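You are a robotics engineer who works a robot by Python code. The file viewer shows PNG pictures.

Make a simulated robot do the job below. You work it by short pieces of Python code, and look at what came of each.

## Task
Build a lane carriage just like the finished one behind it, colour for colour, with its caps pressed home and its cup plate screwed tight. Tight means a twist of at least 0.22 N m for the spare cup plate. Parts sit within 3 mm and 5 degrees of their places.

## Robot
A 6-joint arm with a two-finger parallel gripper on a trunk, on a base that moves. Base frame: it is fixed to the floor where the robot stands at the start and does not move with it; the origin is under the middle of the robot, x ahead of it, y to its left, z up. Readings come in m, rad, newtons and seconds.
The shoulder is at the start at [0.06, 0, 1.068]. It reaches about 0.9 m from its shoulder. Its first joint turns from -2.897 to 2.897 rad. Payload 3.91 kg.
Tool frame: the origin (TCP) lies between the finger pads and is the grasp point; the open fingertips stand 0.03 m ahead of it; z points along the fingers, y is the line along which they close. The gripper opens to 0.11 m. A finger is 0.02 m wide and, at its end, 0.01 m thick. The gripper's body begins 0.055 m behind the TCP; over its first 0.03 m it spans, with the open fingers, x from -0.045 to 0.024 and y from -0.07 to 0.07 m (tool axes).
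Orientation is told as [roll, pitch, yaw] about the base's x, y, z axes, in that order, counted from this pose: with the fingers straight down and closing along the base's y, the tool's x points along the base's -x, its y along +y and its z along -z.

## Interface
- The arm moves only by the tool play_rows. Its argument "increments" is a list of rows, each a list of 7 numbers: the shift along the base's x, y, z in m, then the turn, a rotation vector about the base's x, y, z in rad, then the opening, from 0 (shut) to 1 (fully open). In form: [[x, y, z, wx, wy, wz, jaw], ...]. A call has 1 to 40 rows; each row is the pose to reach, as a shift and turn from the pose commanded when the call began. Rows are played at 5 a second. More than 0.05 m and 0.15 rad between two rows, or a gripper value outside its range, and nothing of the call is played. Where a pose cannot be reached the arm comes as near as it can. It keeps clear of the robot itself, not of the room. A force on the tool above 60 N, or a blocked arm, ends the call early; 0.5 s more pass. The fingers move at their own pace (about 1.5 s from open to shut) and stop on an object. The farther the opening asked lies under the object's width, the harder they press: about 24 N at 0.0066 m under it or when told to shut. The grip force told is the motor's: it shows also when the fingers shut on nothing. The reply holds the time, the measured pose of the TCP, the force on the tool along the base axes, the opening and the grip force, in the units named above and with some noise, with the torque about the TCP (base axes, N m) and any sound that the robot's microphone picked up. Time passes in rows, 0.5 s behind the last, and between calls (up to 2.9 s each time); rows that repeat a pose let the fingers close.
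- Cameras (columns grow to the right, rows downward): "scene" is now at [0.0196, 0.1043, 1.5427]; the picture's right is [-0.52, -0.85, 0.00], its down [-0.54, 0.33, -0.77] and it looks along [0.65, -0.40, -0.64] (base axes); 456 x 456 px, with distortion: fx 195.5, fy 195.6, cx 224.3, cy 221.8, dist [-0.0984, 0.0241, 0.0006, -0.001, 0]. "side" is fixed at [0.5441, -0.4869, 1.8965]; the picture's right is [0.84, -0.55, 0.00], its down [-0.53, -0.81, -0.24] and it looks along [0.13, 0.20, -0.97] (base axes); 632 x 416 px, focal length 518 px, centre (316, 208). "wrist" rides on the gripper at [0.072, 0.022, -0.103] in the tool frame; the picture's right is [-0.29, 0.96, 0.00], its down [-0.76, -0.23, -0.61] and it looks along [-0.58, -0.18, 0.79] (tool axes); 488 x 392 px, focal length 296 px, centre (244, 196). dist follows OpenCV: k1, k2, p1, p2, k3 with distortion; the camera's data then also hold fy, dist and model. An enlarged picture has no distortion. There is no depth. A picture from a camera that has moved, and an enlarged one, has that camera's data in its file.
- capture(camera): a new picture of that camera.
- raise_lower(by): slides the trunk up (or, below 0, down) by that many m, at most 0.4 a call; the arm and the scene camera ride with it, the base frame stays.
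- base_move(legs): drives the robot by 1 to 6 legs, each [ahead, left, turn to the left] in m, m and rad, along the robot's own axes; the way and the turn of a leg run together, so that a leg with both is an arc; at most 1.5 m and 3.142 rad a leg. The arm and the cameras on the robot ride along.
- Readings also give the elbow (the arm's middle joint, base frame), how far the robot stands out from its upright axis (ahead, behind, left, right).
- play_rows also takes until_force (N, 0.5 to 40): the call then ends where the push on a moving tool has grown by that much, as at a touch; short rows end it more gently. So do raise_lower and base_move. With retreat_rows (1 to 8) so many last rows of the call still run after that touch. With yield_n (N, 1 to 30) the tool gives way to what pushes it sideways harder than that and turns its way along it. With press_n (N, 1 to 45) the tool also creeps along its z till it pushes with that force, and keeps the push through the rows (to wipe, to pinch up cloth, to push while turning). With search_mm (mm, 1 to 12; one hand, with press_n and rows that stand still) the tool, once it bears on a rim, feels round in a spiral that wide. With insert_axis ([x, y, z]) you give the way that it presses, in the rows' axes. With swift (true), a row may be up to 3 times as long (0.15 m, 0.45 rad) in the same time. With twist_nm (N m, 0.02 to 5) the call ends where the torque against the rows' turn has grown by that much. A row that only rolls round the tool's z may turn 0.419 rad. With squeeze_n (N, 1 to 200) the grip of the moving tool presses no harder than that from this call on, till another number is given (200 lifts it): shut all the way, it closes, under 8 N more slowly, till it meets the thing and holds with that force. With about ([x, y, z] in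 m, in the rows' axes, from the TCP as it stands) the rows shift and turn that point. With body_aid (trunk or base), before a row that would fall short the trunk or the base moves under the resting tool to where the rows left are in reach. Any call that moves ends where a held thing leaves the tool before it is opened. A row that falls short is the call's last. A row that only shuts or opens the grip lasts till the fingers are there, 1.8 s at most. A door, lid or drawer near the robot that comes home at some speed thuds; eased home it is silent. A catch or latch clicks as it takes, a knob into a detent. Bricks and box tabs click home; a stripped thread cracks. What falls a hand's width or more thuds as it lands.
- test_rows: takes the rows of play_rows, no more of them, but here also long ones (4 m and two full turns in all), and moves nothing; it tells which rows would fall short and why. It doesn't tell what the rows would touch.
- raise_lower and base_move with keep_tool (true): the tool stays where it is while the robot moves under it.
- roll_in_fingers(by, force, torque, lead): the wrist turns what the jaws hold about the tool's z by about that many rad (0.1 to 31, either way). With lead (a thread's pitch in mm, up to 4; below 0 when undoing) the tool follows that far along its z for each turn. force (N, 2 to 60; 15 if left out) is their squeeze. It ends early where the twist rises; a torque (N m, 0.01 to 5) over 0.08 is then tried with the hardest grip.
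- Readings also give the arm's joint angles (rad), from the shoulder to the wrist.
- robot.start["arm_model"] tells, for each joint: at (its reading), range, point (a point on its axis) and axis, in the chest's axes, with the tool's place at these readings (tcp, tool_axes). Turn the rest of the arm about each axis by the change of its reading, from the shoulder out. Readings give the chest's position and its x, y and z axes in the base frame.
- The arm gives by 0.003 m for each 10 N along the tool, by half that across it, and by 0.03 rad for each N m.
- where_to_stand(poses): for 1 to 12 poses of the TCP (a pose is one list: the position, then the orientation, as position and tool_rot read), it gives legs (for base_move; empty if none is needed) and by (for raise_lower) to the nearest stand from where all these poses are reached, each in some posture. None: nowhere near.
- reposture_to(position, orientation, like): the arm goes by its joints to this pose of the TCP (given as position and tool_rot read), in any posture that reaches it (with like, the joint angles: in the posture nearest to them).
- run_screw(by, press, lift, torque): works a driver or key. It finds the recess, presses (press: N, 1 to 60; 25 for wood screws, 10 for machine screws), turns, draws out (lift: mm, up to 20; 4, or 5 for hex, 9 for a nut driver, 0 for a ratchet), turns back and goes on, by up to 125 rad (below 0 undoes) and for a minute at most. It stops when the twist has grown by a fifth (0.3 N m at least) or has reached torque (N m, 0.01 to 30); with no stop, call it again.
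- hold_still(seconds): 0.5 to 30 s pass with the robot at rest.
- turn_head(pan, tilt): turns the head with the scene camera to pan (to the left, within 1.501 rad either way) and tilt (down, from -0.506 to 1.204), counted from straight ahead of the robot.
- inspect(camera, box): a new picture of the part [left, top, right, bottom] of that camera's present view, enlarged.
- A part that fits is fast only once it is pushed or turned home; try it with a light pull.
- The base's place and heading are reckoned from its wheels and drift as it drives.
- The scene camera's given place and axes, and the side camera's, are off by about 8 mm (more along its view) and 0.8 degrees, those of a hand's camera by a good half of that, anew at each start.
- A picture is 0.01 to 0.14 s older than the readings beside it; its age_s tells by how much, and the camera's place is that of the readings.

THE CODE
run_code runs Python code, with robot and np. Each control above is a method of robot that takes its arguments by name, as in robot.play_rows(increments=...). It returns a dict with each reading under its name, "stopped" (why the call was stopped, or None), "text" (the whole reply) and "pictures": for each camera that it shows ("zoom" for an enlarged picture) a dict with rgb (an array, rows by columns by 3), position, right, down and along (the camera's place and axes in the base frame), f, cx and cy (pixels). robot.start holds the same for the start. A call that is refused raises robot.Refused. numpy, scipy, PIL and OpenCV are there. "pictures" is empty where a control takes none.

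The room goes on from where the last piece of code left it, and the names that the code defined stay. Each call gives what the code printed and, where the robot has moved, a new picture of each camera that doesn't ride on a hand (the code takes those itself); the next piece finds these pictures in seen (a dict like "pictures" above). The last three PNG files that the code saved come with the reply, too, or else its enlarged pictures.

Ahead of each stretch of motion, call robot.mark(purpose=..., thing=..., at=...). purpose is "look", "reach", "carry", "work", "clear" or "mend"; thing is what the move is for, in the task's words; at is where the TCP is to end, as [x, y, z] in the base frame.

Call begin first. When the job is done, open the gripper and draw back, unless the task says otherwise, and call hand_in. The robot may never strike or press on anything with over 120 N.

Request:
begin()

```text
The code runs in /workdir/runs/start0.
time_s: 0.0
position: [0.3495, -0.1219, 1.1478]
tool_rot: [-0.001, 0.001, -0.001]
wrist_force: [0.1, -1.4, 0.1]
moment: [0.0, -0.02, 0.04]
width: 0.1101
gripper_force: 0.1
joint angles: [0.4, 0.047, 0.0, 1.676, 0.0, 1.419, -0.4]
elbow: [0.0487, 0.0045, 1.4311]
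trunk travel left (down, up): [-0.508, 0.082]
robot x, y, heading: [-0.0011, -0.0031, 0.001]
stands out: [0.4, 0.296, 0.296, 0.296]
chest position: [0.0, 0.0008, 1.068]
chest axes: [[1.0, 0.0, -0.0001], [0.0, 1.0, -0.0003], [0.0001, 0.0003, 1.0]]
head pan, tilt: [-0.552, 0.693]
at 0 s; pictures: scene, side
```

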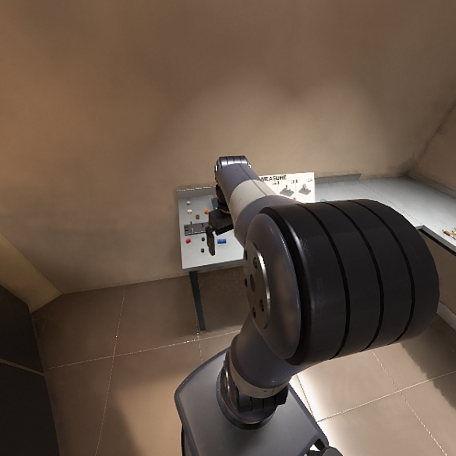

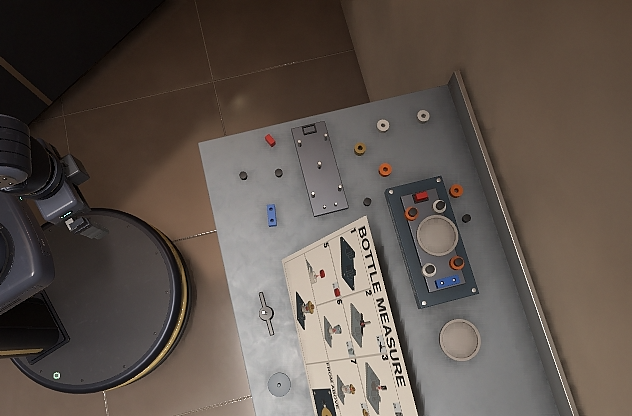

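```python
from PIL import Image
import cv2
def sv(p,name,scale=1):
    im=Image.fromarray(np.asarray(p['rgb']).astype('uint8'))
    if scale!=1: im=im.resize((int(im.width*scale),int(im.height*scale)),Image.LANCZOS)
    im.save(name)
def insp(cam,box,name=None,scale=1):
    r=robot.inspect(camera=cam,box=box)
    p=r['pictures']['zoom']
    if name: sv(p,name,scale)
    return p
print(robot.start.keys())
print(robot.start['arm_model'])
for k,p in robot.start['pictures'].items(): print(k,{a:b for a,b in p.items() if a!='rgb'})
z1=insp('side',[220,90,400,240],'a.png')
z2=insp('side',[360,160,510,320],'b.png')
z3=insp('side',[250,210,450,416],'c.png')
print(z1['rgb'].shape,{a:b for a,b in z1.items() if a!='rgb'})
```

```text
dict_keys(['stopped', 'text', 'time_s', 'position', 'tool_rot', 'wrist_force', 'moment', 'width', 'gripper_force', 'joint angles', 'elbow', 'trunk travel left (down, up)', 'robot x, y, heading', 'stands out', 'chest position', 'chest axes', 'head pan, tilt', 'pictures', 'arm_model'])
{'at': [0.39985, 0.04625, 0.0, 1.67621, 0.0, 1.41895, -0.39985], 'range': [[-2.86234, 2.86234], [-1.46608, 2.05949], [0.0, 0.0], [0.03491, 2.6529], [-2.86234, 2.86234], [-2.00713, 2.00713], [-3.00197, 3.00197]], 'point': [[0.0599, -0.0002, -0.1655], [0.0598, -0.0003, 0.0002], [0.0645, -0.0023, 0.1093], [0.0477, 0.0047, 0.3652], [0.1414, -0.0349, 0.3193], [0.3495, -0.1228, 0.2847], [0.3495, -0.1228, 0.2147]], 'axis': [[0.0001, 0.0003, -1.0], [0.3894, 0.9211, 0.0003], [0.0, 0.0, 0.0], [0.3894, 0.9211, 0.0003], [0.9105, -0.3848, -0.1511], [0.3893, 0.9211, 0.0002], [0.0002, 0.0002, -1.0]], 'slides': [False, False, False, False, False, False, False], 'tcp': [0.3495, -0.1228, 0.0797], 'tool_axes': [[-1.0, 0.0, -0.0002], [0.0, 1.0, 0.0002], [0.0002, 0.0002, -1.0]]}
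scene {'position': array([0.0196, 0.1043, 1.5427]), 'right': array([-5.246e-01, -8.513e-01,  3.000e-04]), 'down': array([-0.5439,  0.3349, -0.7694]), 'along': array([ 0.6549, -0.4038, -0.6388]), 'f': 195.5, 'cx': 224.3, 'cy': 221.8, 'fy': 195.6, 'dist': array([-0.0984,  0.0241,  0.0006, -0.001 ,  0.    ]), 'model': 'radial', 'age_s': 0.018}
wrist {'position': array([ 0.2764, -0.0996,  1.2498]), 'right': array([ 2.902e-01,  9.570e-01, -3.000e-04]), 'down': array([ 0.7597, -0.2302,  0.6082]), 'along': array([ 0.5819, -0.1767, -0.7938]), 'f': 296.3, 'cx': 244.0, 'cy': 196.0, 'age_s': 0.043}
side {'position': array([ 0.5441, -0.4869,  1.8965]), 'right': array([ 0.8375, -0.5464,  0.    ]), 'down': array([-0.5309, -0.8137, -0.2369]), 'along': array([ 0.1294,  0.1984, -0.9715]), 'f': 518.1, 'cx': 316.0, 'cy': 208.0, 'age_s': 0.032}
(416, 632, 3) {'position': array([ 0.5441, -0.4869,  1.8965]), 'right': array([ 0.8375, -0.5464,  0.    ]), 'down': array([-0.5309, -0.8137, -0.2369]), 'along': array([ 0.1294,  0.1984, -0.9715]), 'f': 1436.9, 'cx': 332.6, 'cy': 327.3, 'age_s': 0.032}
at 0 s; pictures: a.png, b.png, c.png
```

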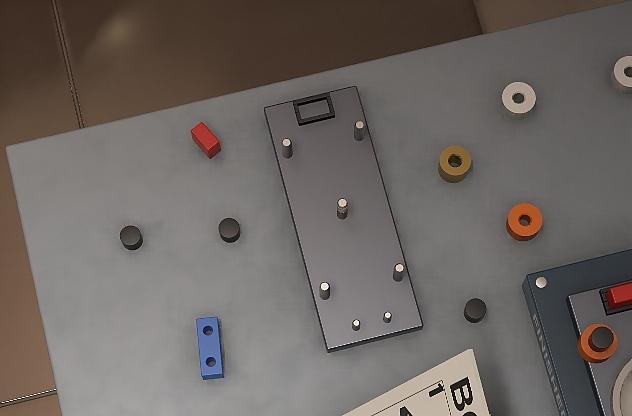

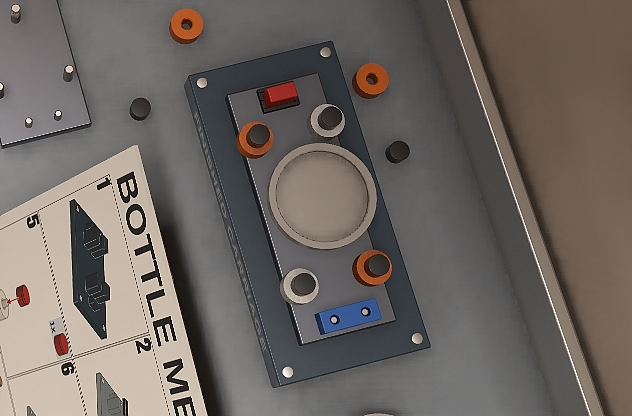

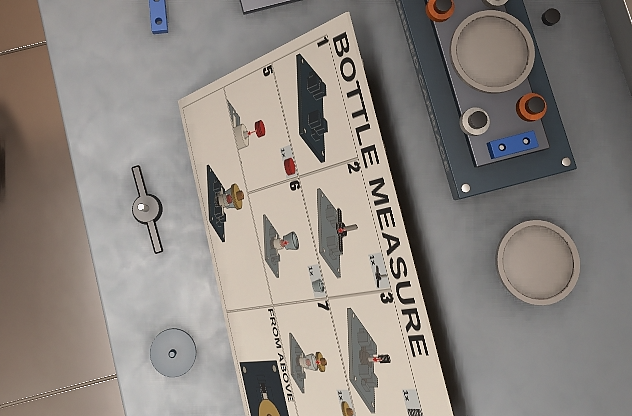

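```python
z1=insp('side',[280,115,385,220],'a.png',1.6)
z2=insp('side',[385,170,490,245],'b.png',1.6)
z3=insp('side',[390,235,495,310],'c.png',1.6)
```

```text
at 0 s; pictures: a.png, b.png, c.png
```

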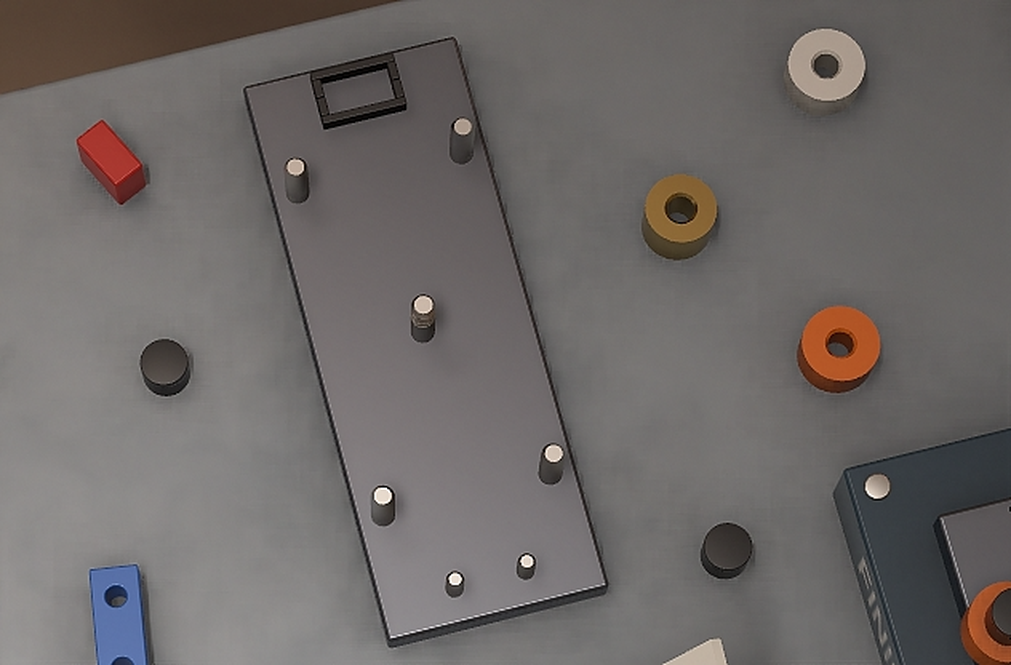

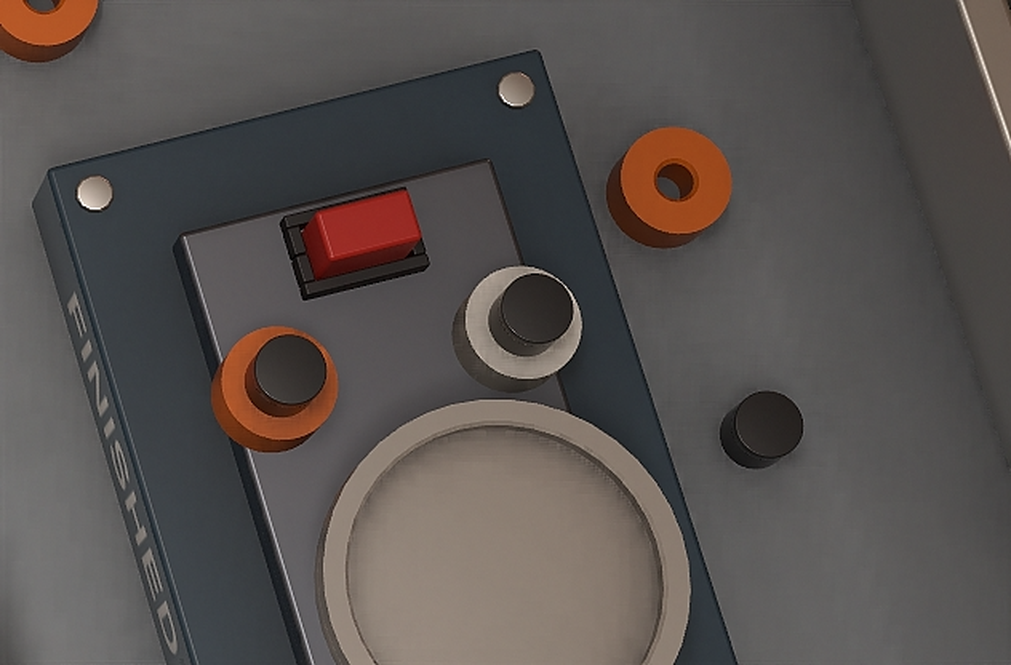

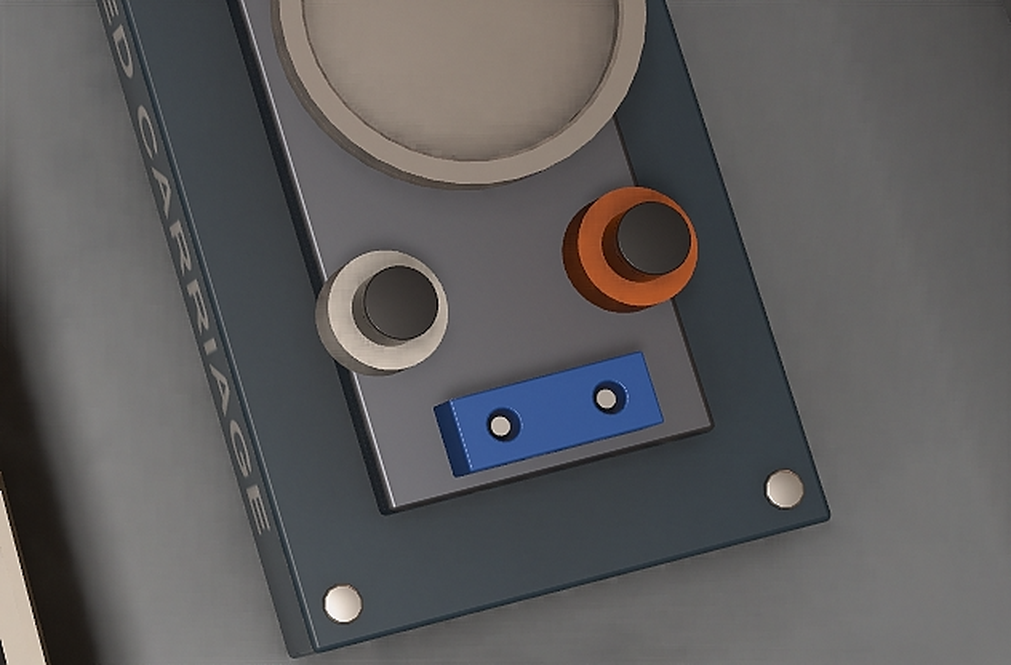

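```python
z1=insp('scene',[165,165,275,275],'a.png',2)
w=robot.capture(camera='wrist')['pictures']['wrist']; sv(w,'b.png',2)
z3=insp('side',[410,300,515,380],'c.png',1.6)
```

```text
at 0 s; pictures: a.png, b.png, c.png
```

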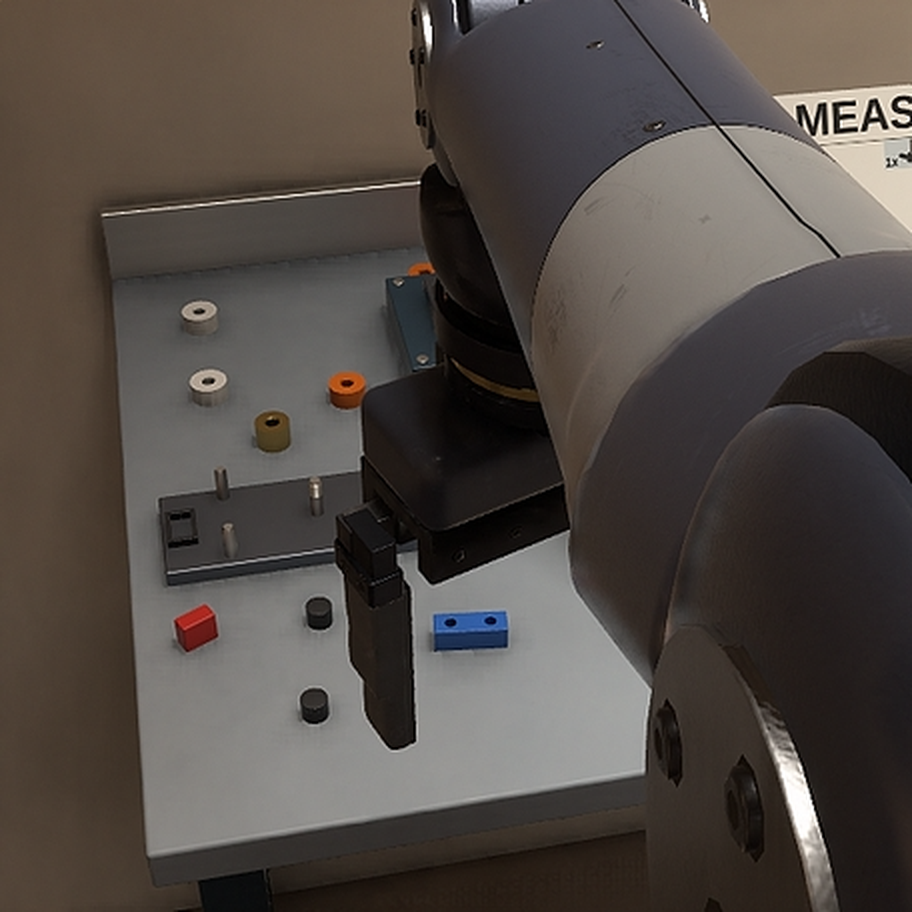

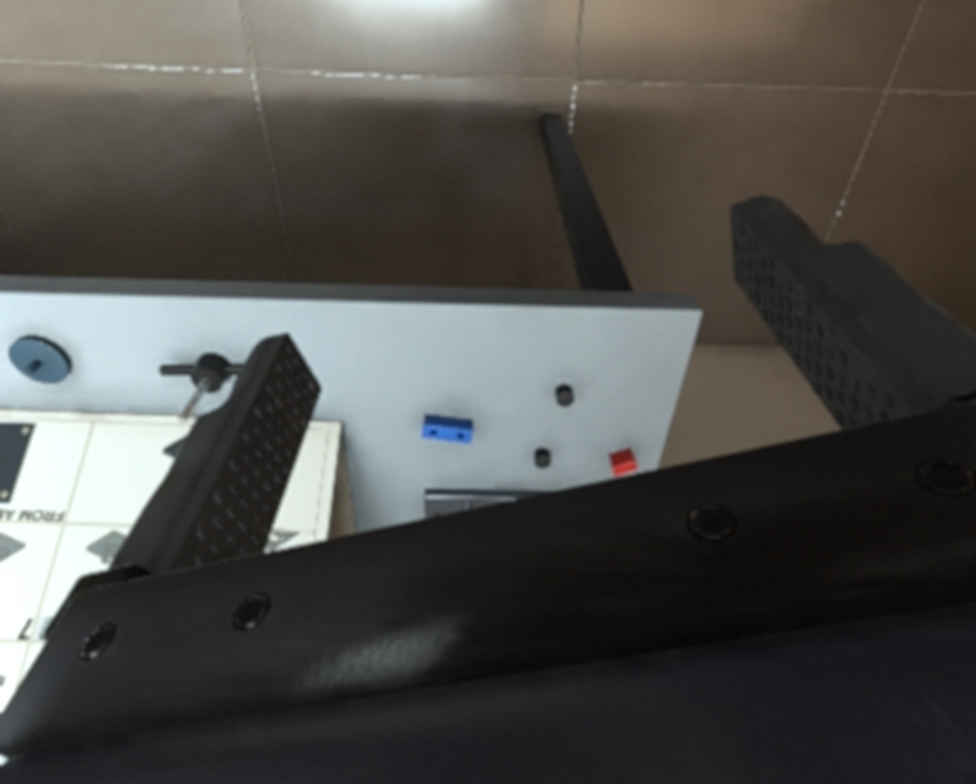

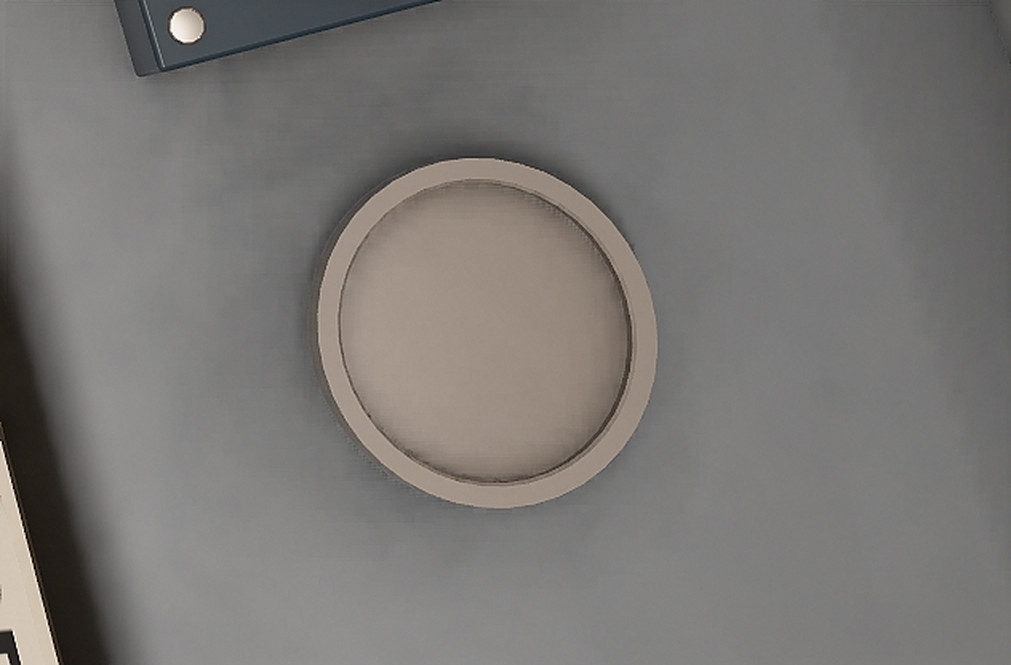

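```python
def ray(p,u,v):
    d=np.array(p['along'])+np.array(p['right'])*(u-p['cx'])/p['f']+np.array(p['down'])*(v-p['cy'])/p.get('fy',p['f'])
    return np.array(p['position'],float),d/np.linalg.norm(d)
def onz(p,u,v,z):
    o,d=ray(p,u,v); return o+d*(z-o[2])/d[2]
def proj(p,X):
    d=np.array(X)-p['position']; 
    R=np.array([p['right'],p['down'],p['along']])
    c=np.linalg.solve(R.T,d)
    return np.array([p['cx']+p['f']*c[0]/c[2],p['cy']+p.get('fy',p['f'])*c[1]/c[2]])
def tri(rs):
    A=np.zeros((3,3));b=np.zeros(3)
    for o,d in rs:
        M=np.eye(3)-np.outer(d,d);A+=M;b+=M@o
    X=np.linalg.solve(A,b)
    return X,[np.linalg.norm(np.cross(X-o,d)) for o,d in rs]
np.set_printoptions(precision=4,suppress=True,linewidth=160)
sc=insp('scene',[165,165,275,275]); s1=insp('side',[220,90,400,240])
print({a:b for a,b in sc.items() if a!='rgb'},sc['rgb'].shape)
pts={'corner':((7,147),(148,856),(702,310)),'capA':((131,235),(314,699),(565,397)),'capB':((229,228),(319,606),(543,459)),'brass':((455,160),(272,421),None),'white1':((518,97),(208,380),None),'orange1':((524,220),(346,383),None),'stud':((342.5,202.5),(315,481),None)}
for k,(a,b,c) in pts.items():
    rs=[ray(s1,*a),ray(sc,b[0]/2,b[1]/2)]
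    print(k,tri(rs))
    if c: print('   w',tri([rs[0],ray(w,c[0]/2,c[1]/2)]))
```

```text
{'position': array([0.0196, 0.1043, 1.5427]), 'right': array([-0.5246, -0.8513,  0.0003]), 'down': array([-0.5439,  0.3349, -0.7694]), 'along': array([ 0.6549, -0.4038, -0.6388]), 'f': 797.0, 'cx': 245.6, 'cy': 235.6, 'age_s': 0.018} (456, 456, 3)
corner (array([ 0.5521, -0.0141,  0.8508]), [np.float64(0.0018483863677792817), np.float64(0.001848386367779239)])
   w (array([ 0.5516, -0.0059,  0.8328]), [np.float64(0.0016870763904878563), np.float64(0.001687076390487877)])
capA (array([ 0.5943, -0.1329,  0.8646]), [np.float64(0.0009179471991623114), np.float64(0.0009179471991623218)])
   w (array([ 0.5948, -0.1276,  0.8483]), [np.float64(0.0004906767394150688), np.float64(0.0004906767394151797)])
capB (array([ 0.6588, -0.1689,  0.8659]), [np.float64(0.000920707111266371), np.float64(0.0009207071112666307)])
   w (array([ 0.6605, -0.1634,  0.8482]), [np.float64(0.0008726101151278418), np.float64(0.0008726101151279747)])
brass (array([ 0.8288, -0.2194,  0.874 ]), [np.float64(0.00044968751112094726), np.float64(0.00044968751112078447)])
white1 (array([ 0.8987, -0.2027,  0.8712]), [np.float64(0.0005261268770492666), np.float64(0.0005261268770491446)])
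orange1 (array([ 0.8468, -0.2856,  0.8691]), [np.float64(0.0006670968996973095), np.float64(0.0006670968996972592)])
stud (array([ 0.7357, -0.2066,  0.8929]), [np.float64(0.00039089528586641446), np.float64(0.0003908952858663828)])
at 0 s; pictures: 011_zoom.png, 012_zoom.png
```

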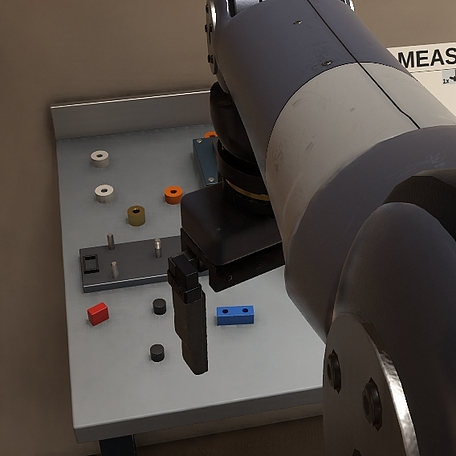

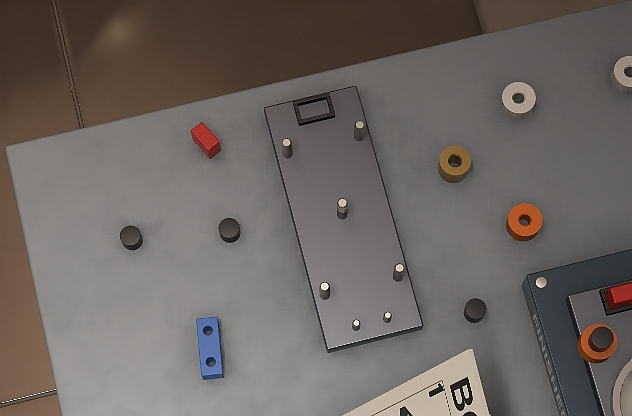

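```python
S=robot.start['pictures']['side']
for k,(u,v,h) in {'corner':(199,143,0),'edge2':(257,416,0),'backcorner':(448,85,0),'red':(270,139,.02),'capA':(243,175,.012),'capB':(278.5,172,.012),'capC':(367,202,.012),'capD':(467,218,.012),'blue':(271.5,215,.012),'brass':(360,148,.02),'w1':(383,125,.012),'w2':(423,115,.012),'o1':(385,169,.012),'o2':(457,190,.012),'cup':(460,339,.015),'stud':(319.5,163,.04),'fin':(437,236,.06),'sheetTL':(366,216,.2),'sheetBL':(283,260,0.0),'pl1':(291.5,128.5,.01),'pl2':(324.5,121,.01),'pl3':(348,207,.01),'pl4':(314,216,.01)}.items():
    print(k,onz(S,u,v,0.845+h))
sc2=insp('scene',[240,150,340,250],'a.png',2)
s2=insp('side',[330,180,560,416],'b.png',2)
```

```text
corner [ 0.5518 -0.0136  0.845 ]
edge2 [ 0.3675 -0.552   0.845 ]
backcorner [ 1.0827 -0.197   0.845 ]
red [ 0.6821 -0.097   0.865 ]
capA [ 0.5932 -0.1313  0.857 ]
capB [ 0.6591 -0.1664  0.857 ]
capC [ 0.778  -0.3216  0.857 ]
capD [ 0.9309 -0.4619  0.857 ]
blue [ 0.5977 -0.237   0.857 ]
brass [ 0.8304 -0.2179  0.865 ]
w1 [ 0.9035 -0.1995  0.857 ]
w2 [ 0.9891 -0.2277  0.857 ]
o1 [ 0.8503 -0.2832  0.857 ]
o2 [ 0.9496 -0.4028  0.857 ]
cup [ 0.7732 -0.6469  0.86  ]
stud [ 0.7368 -0.2046  0.885 ]
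fin [ 0.8426 -0.4599  0.905 ]
sheetTL [ 0.7205 -0.3707  1.045 ]
sheetBL [ 0.5682 -0.3268  0.845 ]
pl1 [ 0.7348 -0.0981  0.855 ]
pl2 [ 0.8038 -0.1224  0.855 ]
pl3 [ 0.7395 -0.3086  0.855 ]
pl4 [ 0.6701 -0.2862  0.855 ]
at 0 s; pictures: a.png, b.png
```

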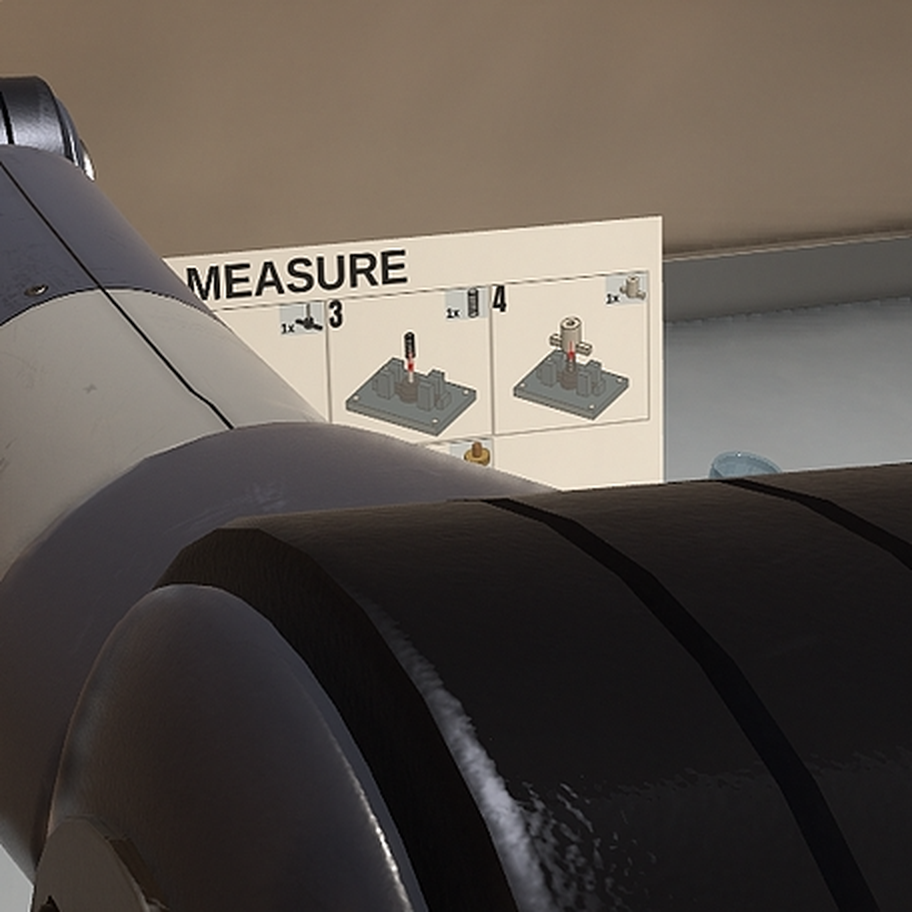

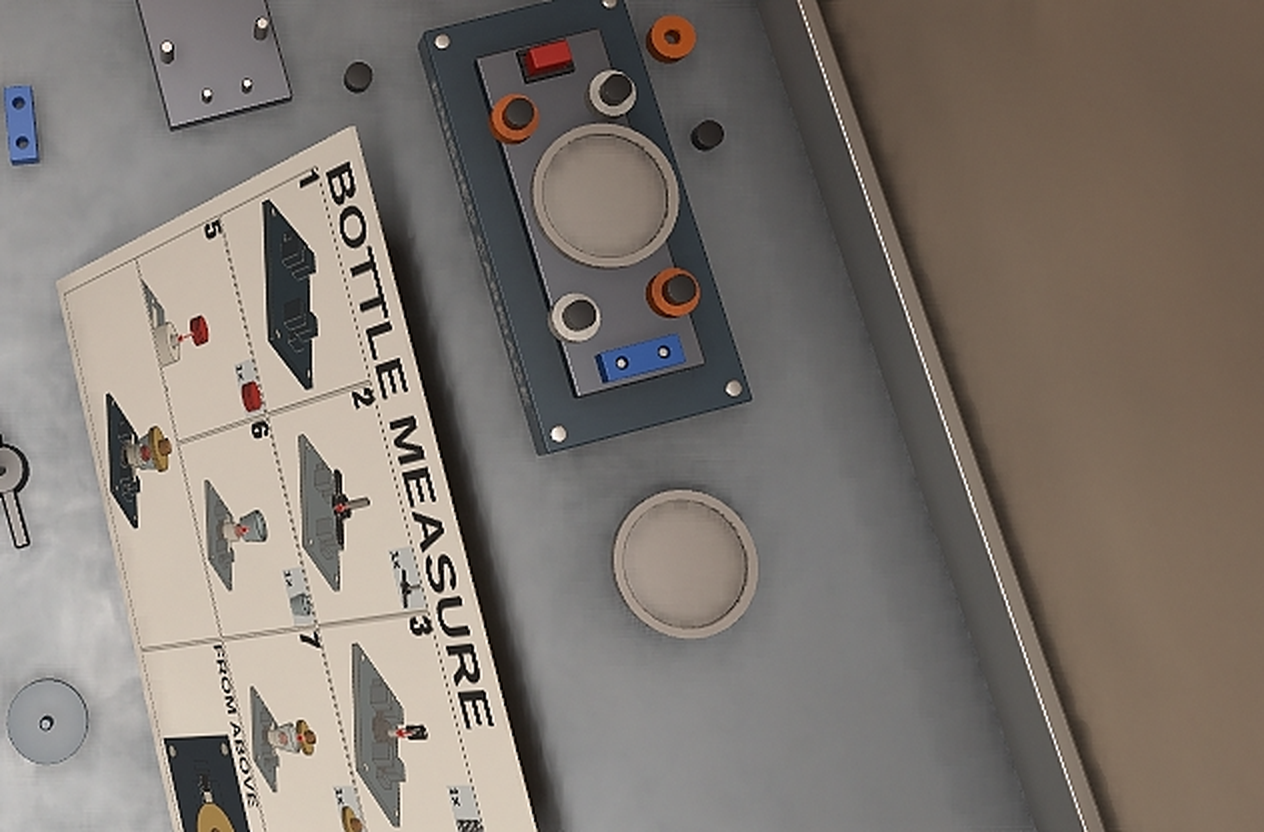

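```python
def plane(p,a,b):
    o,d1=ray(p,*a);_,d2=ray(p,*b);n=np.cross(d1,d2);return o,n/np.linalg.norm(n)
def hit(r,pl):
    o,d=r;q,n=pl;return o+d*((q-o)@n)/(d@n)
pl=plane(s2,(355/2,126/2),(538/2,831/2))
print(hit(ray(sc2,331,108),pl),hit(ray(sc2,87.5,129),pl))
pl2=plane(sc2,(331,108),(87.5,129))
print(hit(ray(s2,355/2,126/2),pl2))
# leg
print('leg foot',onz(w,552/2,116/2,0))
sc3=insp('scene',[150,230,290,370],'a.png',2)
sc4=insp('scene',[150,290,340,456],'b.png',2)
s3=insp('side',[0,100,260,416],'c.png',1.6)
```

```text
[ 0.5612 -0.779   1.1099] [ 0.6644 -0.4967  1.113 ]
[ 0.707  -0.3801  1.1143]
leg foot [ 0.5774 -0.0603  0.    ]
at 0 s; pictures: a.png, b.png, c.png
```

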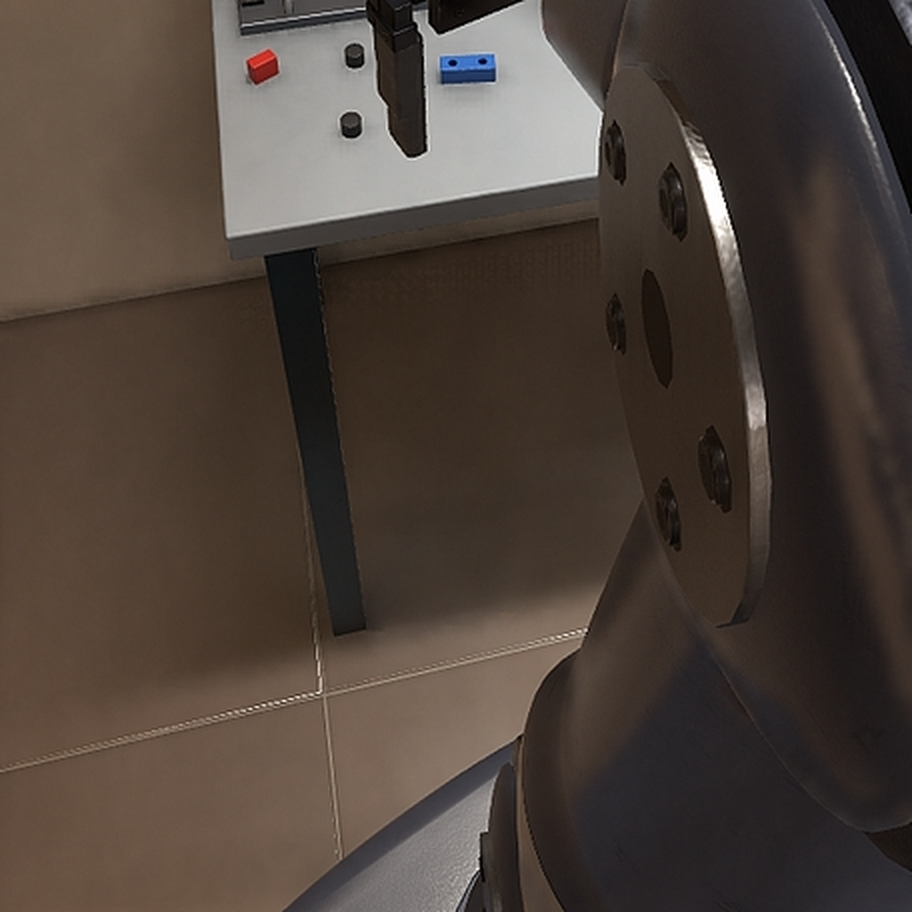

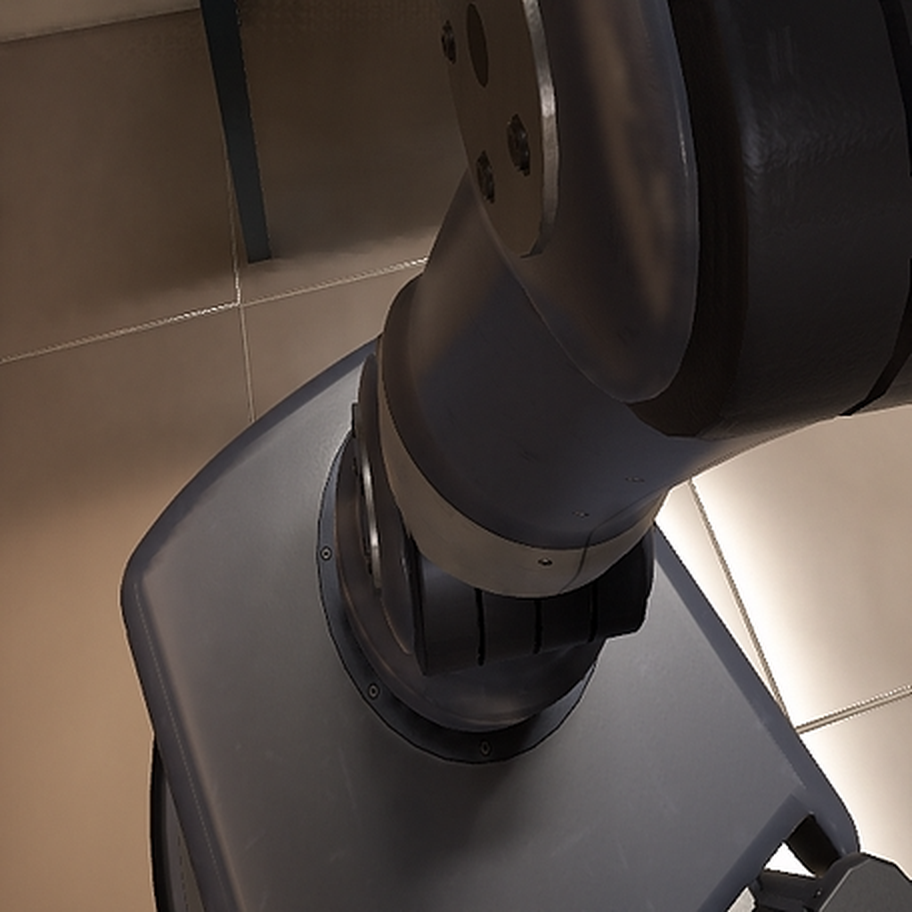

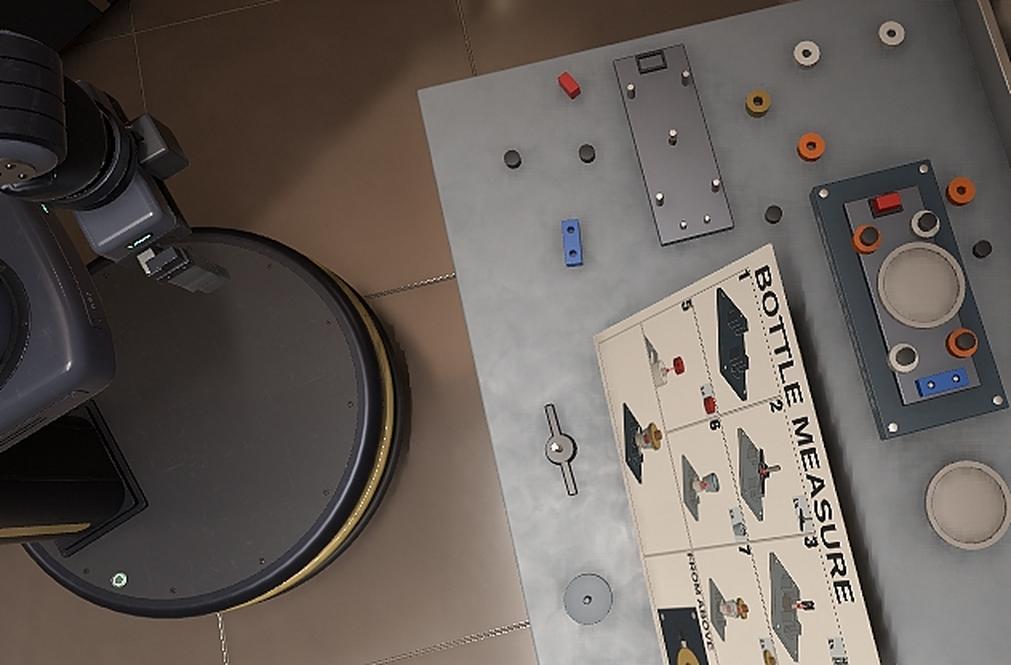

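```python
for uv in [(125,570),(375,340),(250,415),(655,525),(800,740),(855,830),(160,760)]:
    print(uv,onz(sc4,uv[0]/2,uv[1]/2,0.9025))
print('leg',onz(sc3,333/2,634/2,0),onz(sc3,367/2,630/2,0))
am=robot.start['arm_model']
for q in am['point']+[am['tcp']]:
    X=np.array(q)+[0,0,1.068]; print(X,proj(S,X))
s3=insp('side',[0,100,130,260],'a.png',2)
s4=insp('side',[0,180,130,380],'b.png',2)
sc5=insp('scene',[190,140,330,280],'c.png',2)
```

```text
(125, 570) [0.1543 0.1707 0.9025]
(375, 340) [ 0.1748 -0.0078  0.9025]
(250, 415) [0.1815 0.0801 0.9025]
(655, 525) [ 0.0131 -0.0947  0.9025]
(800, 740) [-0.0825 -0.0947  0.9025]
(855, 830) [-0.1141 -0.0924  0.9025]
(160, 760) [0.0791 0.1799 0.9025]
leg [ 0.6028 -0.0445  0.    ] [ 0.5854 -0.0812  0.    ]
[ 0.0599 -0.0002  0.9025] [-32.0016 258.0031]
[ 0.0598 -0.0003  1.0682] [-98.8437 243.439 ]
[ 0.0645 -0.0023  1.1773] [-155.176  229.671]
[0.0477 0.0047 1.4332] [-417.4651  179.3416]
[ 0.1414 -0.0349  1.3873] [-252.6775  175.5029]
[ 0.3495 -0.1228  1.3527] [ -9.8818 150.2479]
[ 0.3495 -0.1228  1.2827] [ 24.5673 169.7042]
[ 0.3495 -0.1228  1.1477] [ 73.9211 197.5784]
at 0 s; pictures: a.png, b.png, c.png
```

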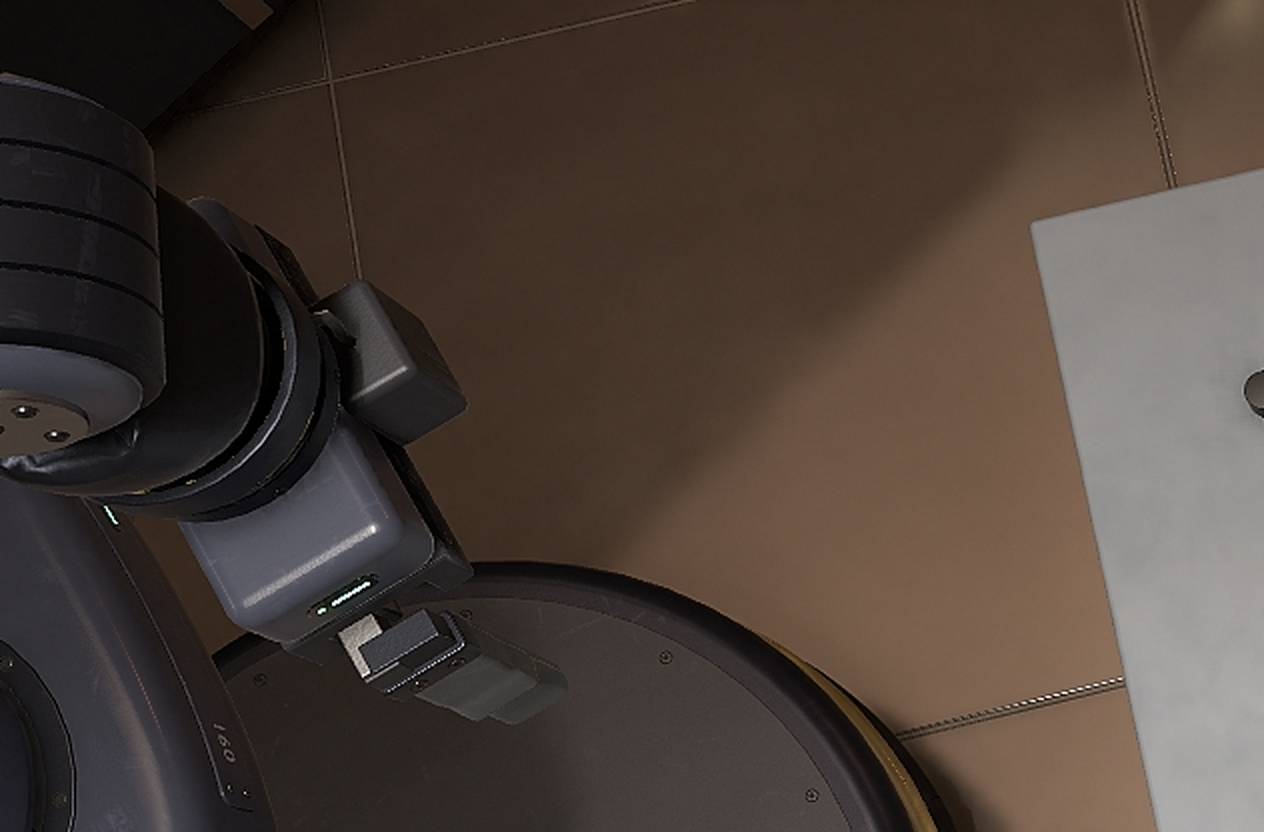

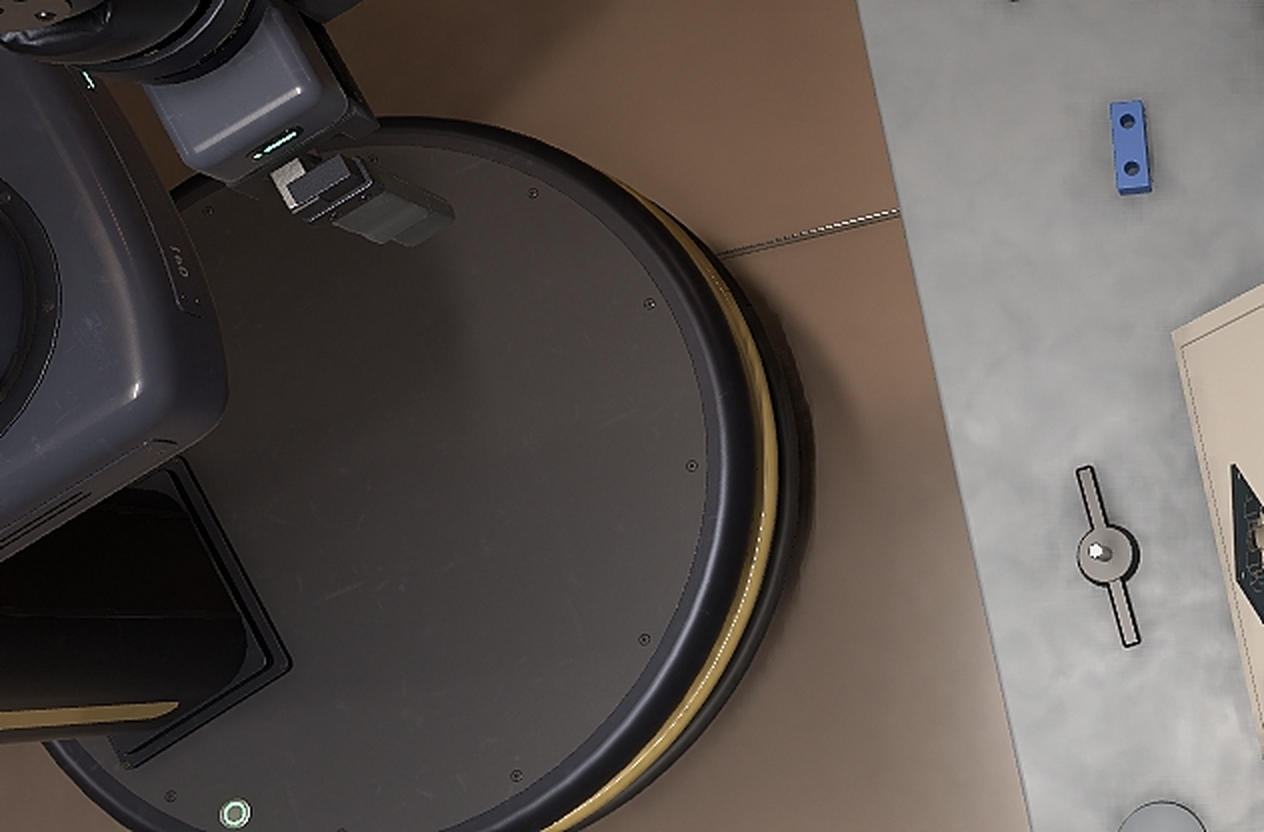

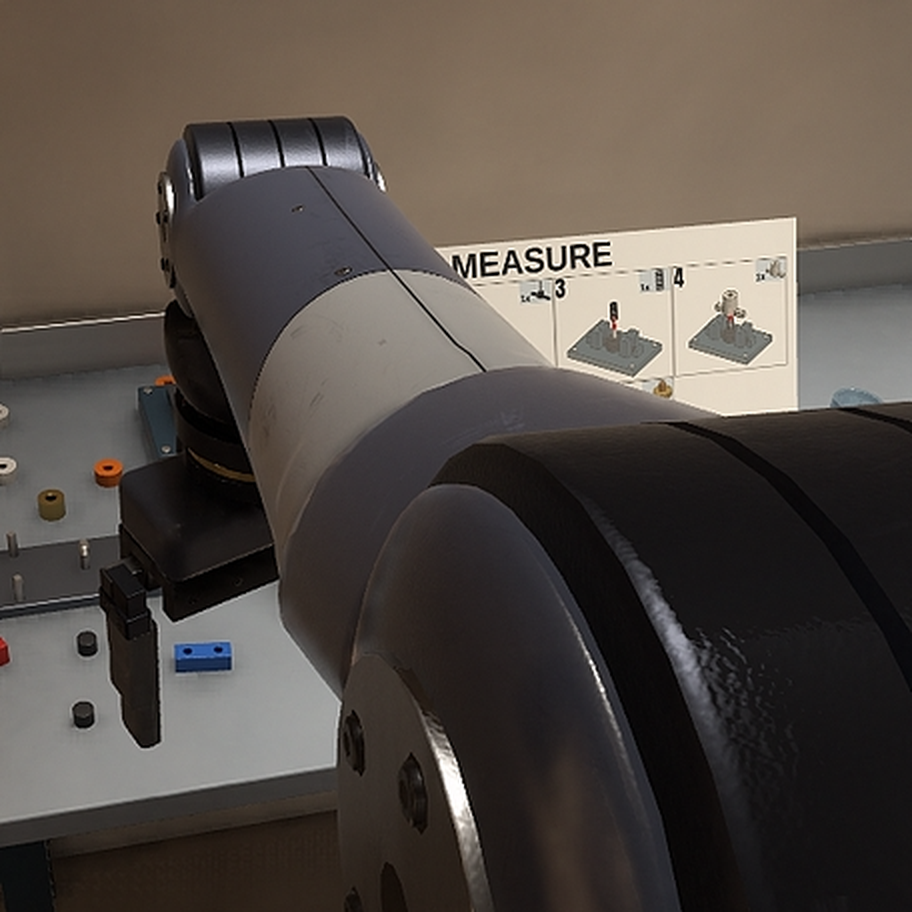

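```python
for z in [0.9,0.87,0.84,0.8,0.76,0.72]:
    print(z,onz(s4,135/2,390/2,z),onz(s4,228/2,385/2,z),onz(s4,190/2,225/2,z),'| scene',onz(sc4,375/2,340/2,z),onz(sc4,655/2,525/2,z))
from scipy.spatial.transform import Rotation as Rot
N=np.array([0.946,-0.324,0]);N/=np.linalg.norm(N);T=np.array([N[1],-N[0],0])
def nt(n,t,z=0): return N*n+T*t+np.array([0,0,z])
sheetA=np.array([0.707,-0.380,1.113]);sheetB=np.array([0.561,-0.779,1.111]);sheetC=np.array([0.568,-0.327,0.851])
def segd(a,b,c,d):
    s=np.linspace(0,1,120)[:,None];P=a+(b-a)*s;Q=c+(d-c)*s
    return np.sqrt(((P[:,None]-Q[None])**2).sum(-1)).min()
def forearm(sh,W):
    a,b=0.365,0.3374
    h=W-sh;dz=h[2];h[2]=0;d=np.linalg.norm(h);h/=d;D=np.hypot(d,dz)
    if D>a+b: return None
    ang=np.arccos((b*b+D*D-a*a)/(2*b*D))+np.arctan2(-dz,d)-0.089
    return W,W+0.33*(-h*np.cos(ang)+np.array([0,0,np.sin(ang)])),d
P0={'cup':(0.772,-0.646,.007),'capC':(0.777,-0.3225,.002),'capD':(0.929,-0.462,.002),'o2':(0.947,-0.403,.002),'w2':(0.987,-0.229,.002),'bluepl':(0.713,-0.281,.01),'capA':(0.593,-0.133,.002)}
for n_,t_ in [(0.29,0.12),(0.3,0.16),(0.3,0.2),(0.3,0.24),(0.31,0.2),(0.31,0.24),(0.3,0.3)]:
    sh=nt(n_+0.06,t_,1.145);o=[]
    for k,p in P0.items():
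        f=forearm(sh.copy(),np.array([p[0],p[1],0.851+p[2]+0.235]))
        o.append((k,None) if f is None else (k,round(f[2],3),round(min(segd(f[0],f[1],sheetA,sheetB),segd(f[0],f[1],sheetA,sheetC)),3)))
    print(n_,t_,[tuple(map(str,x)) for x in o])
```

```text
0.9 [ 0.1498 -0.0948  0.9   ] [ 0.1868 -0.1161  0.9   ] [ 0.2053 -0.0385  0.9   ] | scene [ 0.1754 -0.0082  0.9   ] [ 0.013  -0.0955  0.9   ]
0.87 [ 0.1379 -0.0829  0.87  ] [ 0.176 -0.105  0.87 ] [ 0.1951 -0.025   0.87  ] | scene [ 0.1827 -0.0135  0.87  ] [ 0.0127 -0.1048  0.87  ]
0.84 [ 0.126  -0.0711  0.84  ] [ 0.1652 -0.0938  0.84  ] [ 0.1849 -0.0115  0.84  ] | scene [ 0.19   -0.0187  0.84  ] [ 0.0124 -0.1141  0.84  ]
0.8 [ 0.1102 -0.0554  0.8   ] [ 0.1509 -0.0789  0.8   ] [0.1713 0.0065 0.8   ] | scene [ 0.1997 -0.0257  0.8   ] [ 0.012  -0.1265  0.8   ]
0.76 [ 0.0944 -0.0397  0.76  ] [ 0.1365 -0.064   0.76  ] [0.1577 0.0245 0.76  ] | scene [ 0.2094 -0.0327  0.76  ] [ 0.0116 -0.139   0.76  ]
0.72 [ 0.0785 -0.0239  0.72  ] [ 0.1222 -0.0492  0.72  ] [0.1441 0.0425 0.72  ] | scene [ 0.219  -0.0397  0.72  ] [ 0.0112 -0.1514  0.72  ]
0.29 0.12 [('cup', '0.637', '0.051'), ('capC', '0.494', '0.075'), ('capD', '0.679', '0.035'), ('o2', '0.678', '0.054'), ('w2', '0.695', '0.151'), ('bluepl', '0.424', '0.096'), ('capA', '0.315', '0.246')]
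0.3 0.16 [('cup', '0.614', '0.062'), ('capC', '0.491', '0.072'), ('capD', '0.669', '0.048'), ('o2', '0.672', '0.052'), ('w2', '0.699', '0.129'), ('bluepl', '0.424', '0.096'), ('capA', '0.333', '0.246')]
0.3 0.2 [('cup', '0.602', '0.066'), ('capC', '0.502', '0.069'), ('capD', '0.672', '0.045'), ('o2', '0.678', '0.038'), ('w2', 'None'), ('bluepl', '0.438', '0.096'), ('capA', '0.361', '0.246')]
0.3 0.24 [('cup', '0.592', '0.07'), ('capC', '0.515', '0.065'), ('capD', '0.677', '0.039'), ('o2', '0.687', '0.023'), ('w2', 'None'), ('bluepl', '0.455', '0.095'), ('capA', '0.392', '0.246')]
0.31 0.2 [('cup', '0.592', '0.071'), ('capC', '0.492', '0.069'), ('capD', '0.662', '0.057'), ('o2', '0.668', '0.051'), ('w2', 'None'), ('bluepl', '0.429', '0.096'), ('capA', '0.355', '0.246')]
0.31 0.24 [('cup', '0.582', '0.073'), ('capC', '0.505', '0.065'), ('capD', '0.667', '0.052'), ('o2', '0.677', '0.038'), ('w2', 'None'), ('bluepl', '0.446', '0.095'), ('capA', '0.386', '0.246')]
0.3 0.3 [('cup', '0.583', '0.072'), ('capC', '0.539', '0.058'), ('capD', '0.688', '0.02'), ('o2', 'None'), ('w2', 'None'), ('bluepl', '0.485', '0.093'), ('capA', '0.44', '0.246')]
at 0 s; pictures: none, as the robot has not moved
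```

```python
def circ(P):
    P=np.array(P)[:,:2];A=np.c_[2*P,np.ones(len(P))];b=(P**2).sum(1);x=np.linalg.lstsq(A,b,rcond=None)[0];return x[:2],np.sqrt(x[2]+x[0]**2+x[1]**2)
for z in [0.94,0.92,0.9,0.88,0.86]:
    print(z,circ([onz(sc4,u/2,v/2,z) for u,v in [(318,520),(490,762),(340,445),(360,690),(590,680)]]),circ([onz(s4,u/2,v/2,z) for u,v in [(62,290),(0,152),(0,435)]]))
for z in [0.9,0.87,0.84,0.82,0.8,0.78]:
    print(z,onz(s4,0,560/2,z),onz(s4,90,452/2,z))
for n_,t_ in [(0.315,0.1),(0.315,0.14),(0.32,0.14),(0.33,0.14),(0.34,0.14),(0.35,0.14)]:
    sh=nt(n_+0.06,t_,1.145);o=[]
    for k,p in P0.items():
        f=forearm(sh.copy(),np.array([p[0],p[1],0.851+p[2]+0.235]))
        o.append((k,None) if f is None else (k,round(f[2],3),round(min(segd(f[0],f[1],sheetA,sheetB),segd(f[0],f[1],sheetA,sheetC)),3)))
    print(n_,t_,[tuple(map(str,x)) for x in o])
poses=[[p[0],p[1],0.851+p[2]+0.03,0,0,-0.33] for p in P0.values()]
print(robot.where_to_stand(poses=poses)['text'])
s5=insp('side',[0,200,80,305],'a.png',2)
```

```text
0.94 (array([0.0633, 0.0098]), np.float64(0.07714481841985292)) (array([ 0.078 , -0.0112]), np.float64(0.08956020183362029))
0.92 (array([0.0648, 0.0066]), np.float64(0.07970479248389312)) (array([ 0.0683, -0.0013]), np.float64(0.09143286679616341))
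0.9 (array([0.0662, 0.0035]), np.float64(0.08226476654793335)) (array([0.0586, 0.0087]), np.float64(0.09330553175870639))
0.88 (array([0.0677, 0.0004]), np.float64(0.0848247406119736)) (array([0.0488, 0.0186]), np.float64(0.09517819672124933))
0.86 (array([ 0.0691, -0.0028]), np.float64(0.08738471467601387)) (array([0.0391, 0.0285]), np.float64(0.09705086168379246))
0.9 [ 0.0649 -0.1312  0.9   ] [ 0.1546 -0.1318  0.9   ]
0.87 [ 0.0504 -0.1205  0.87  ] [ 0.1429 -0.1211  0.87  ]
0.84 [ 0.036  -0.1098  0.84  ] [ 0.1312 -0.1104  0.84  ]
0.82 [ 0.0264 -0.1026  0.82  ] [ 0.1234 -0.1033  0.82  ]
0.8 [ 0.0168 -0.0955  0.8   ] [ 0.1155 -0.0962  0.8   ]
0.78 [ 0.0072 -0.0884  0.78  ] [ 0.1077 -0.089   0.78  ]
0.315 0.1 [('cup', '0.622', '0.06'), ('capC', '0.467', '0.077'), ('capD', '0.655', '0.064'), ('o2', '0.652', '0.081'), ('w2', '0.665', '0.17'), ('bluepl', '0.396', '0.096'), ('capA', '0.283', '0.246')]
0.315 0.14 [('cup', '0.606', '0.066'), ('capC', '0.473', '0.074'), ('capD', '0.654', '0.064'), ('o2', '0.655', '0.072'), ('w2', '0.678', '0.149'), ('bluepl', '0.404', '0.096'), ('capA', '0.308', '0.246')]
0.32 0.14 [('cup', '0.602', '0.068'), ('capC', '0.468', '0.075'), ('capD', '0.649', '0.069'), ('o2', '0.65', '0.076'), ('w2', '0.673', '0.151'), ('bluepl', '0.4', '0.096'), ('capA', '0.305', '0.246')]
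0.33 0.14 [('cup', '0.592', '0.072'), ('capC', '0.458', '0.075'), ('capD', '0.639', '0.078'), ('o2', '0.64', '0.084'), ('w2', '0.664', '0.155'), ('bluepl', '0.39', '0.096'), ('capA', '0.297', '0.246')]
0.34 0.14 [('cup', '0.583', '0.076'), ('capC', '0.448', '0.076'), ('capD', '0.629', '0.086'), ('o2', '0.63', '0.092'), ('w2', '0.655', '0.159'), ('bluepl', '0.38', '0.096'), ('capA', '0.29', '0.246')]
0.35 0.14 [('cup', '0.574', '0.08'), ('capC', '0.438', '0.076'), ('capD', '0.619', '0.094'), ('o2', '0.62', '0.099'), ('w2', '0.646', '0.164'), ('bluepl', '0.371', '0.096'), ('capA', '0.283', '0.246')]
legs: [[0.45, -0.375, 0.0]]
by: -0.2
at 0 s; pictures: scene, side, a.png
```

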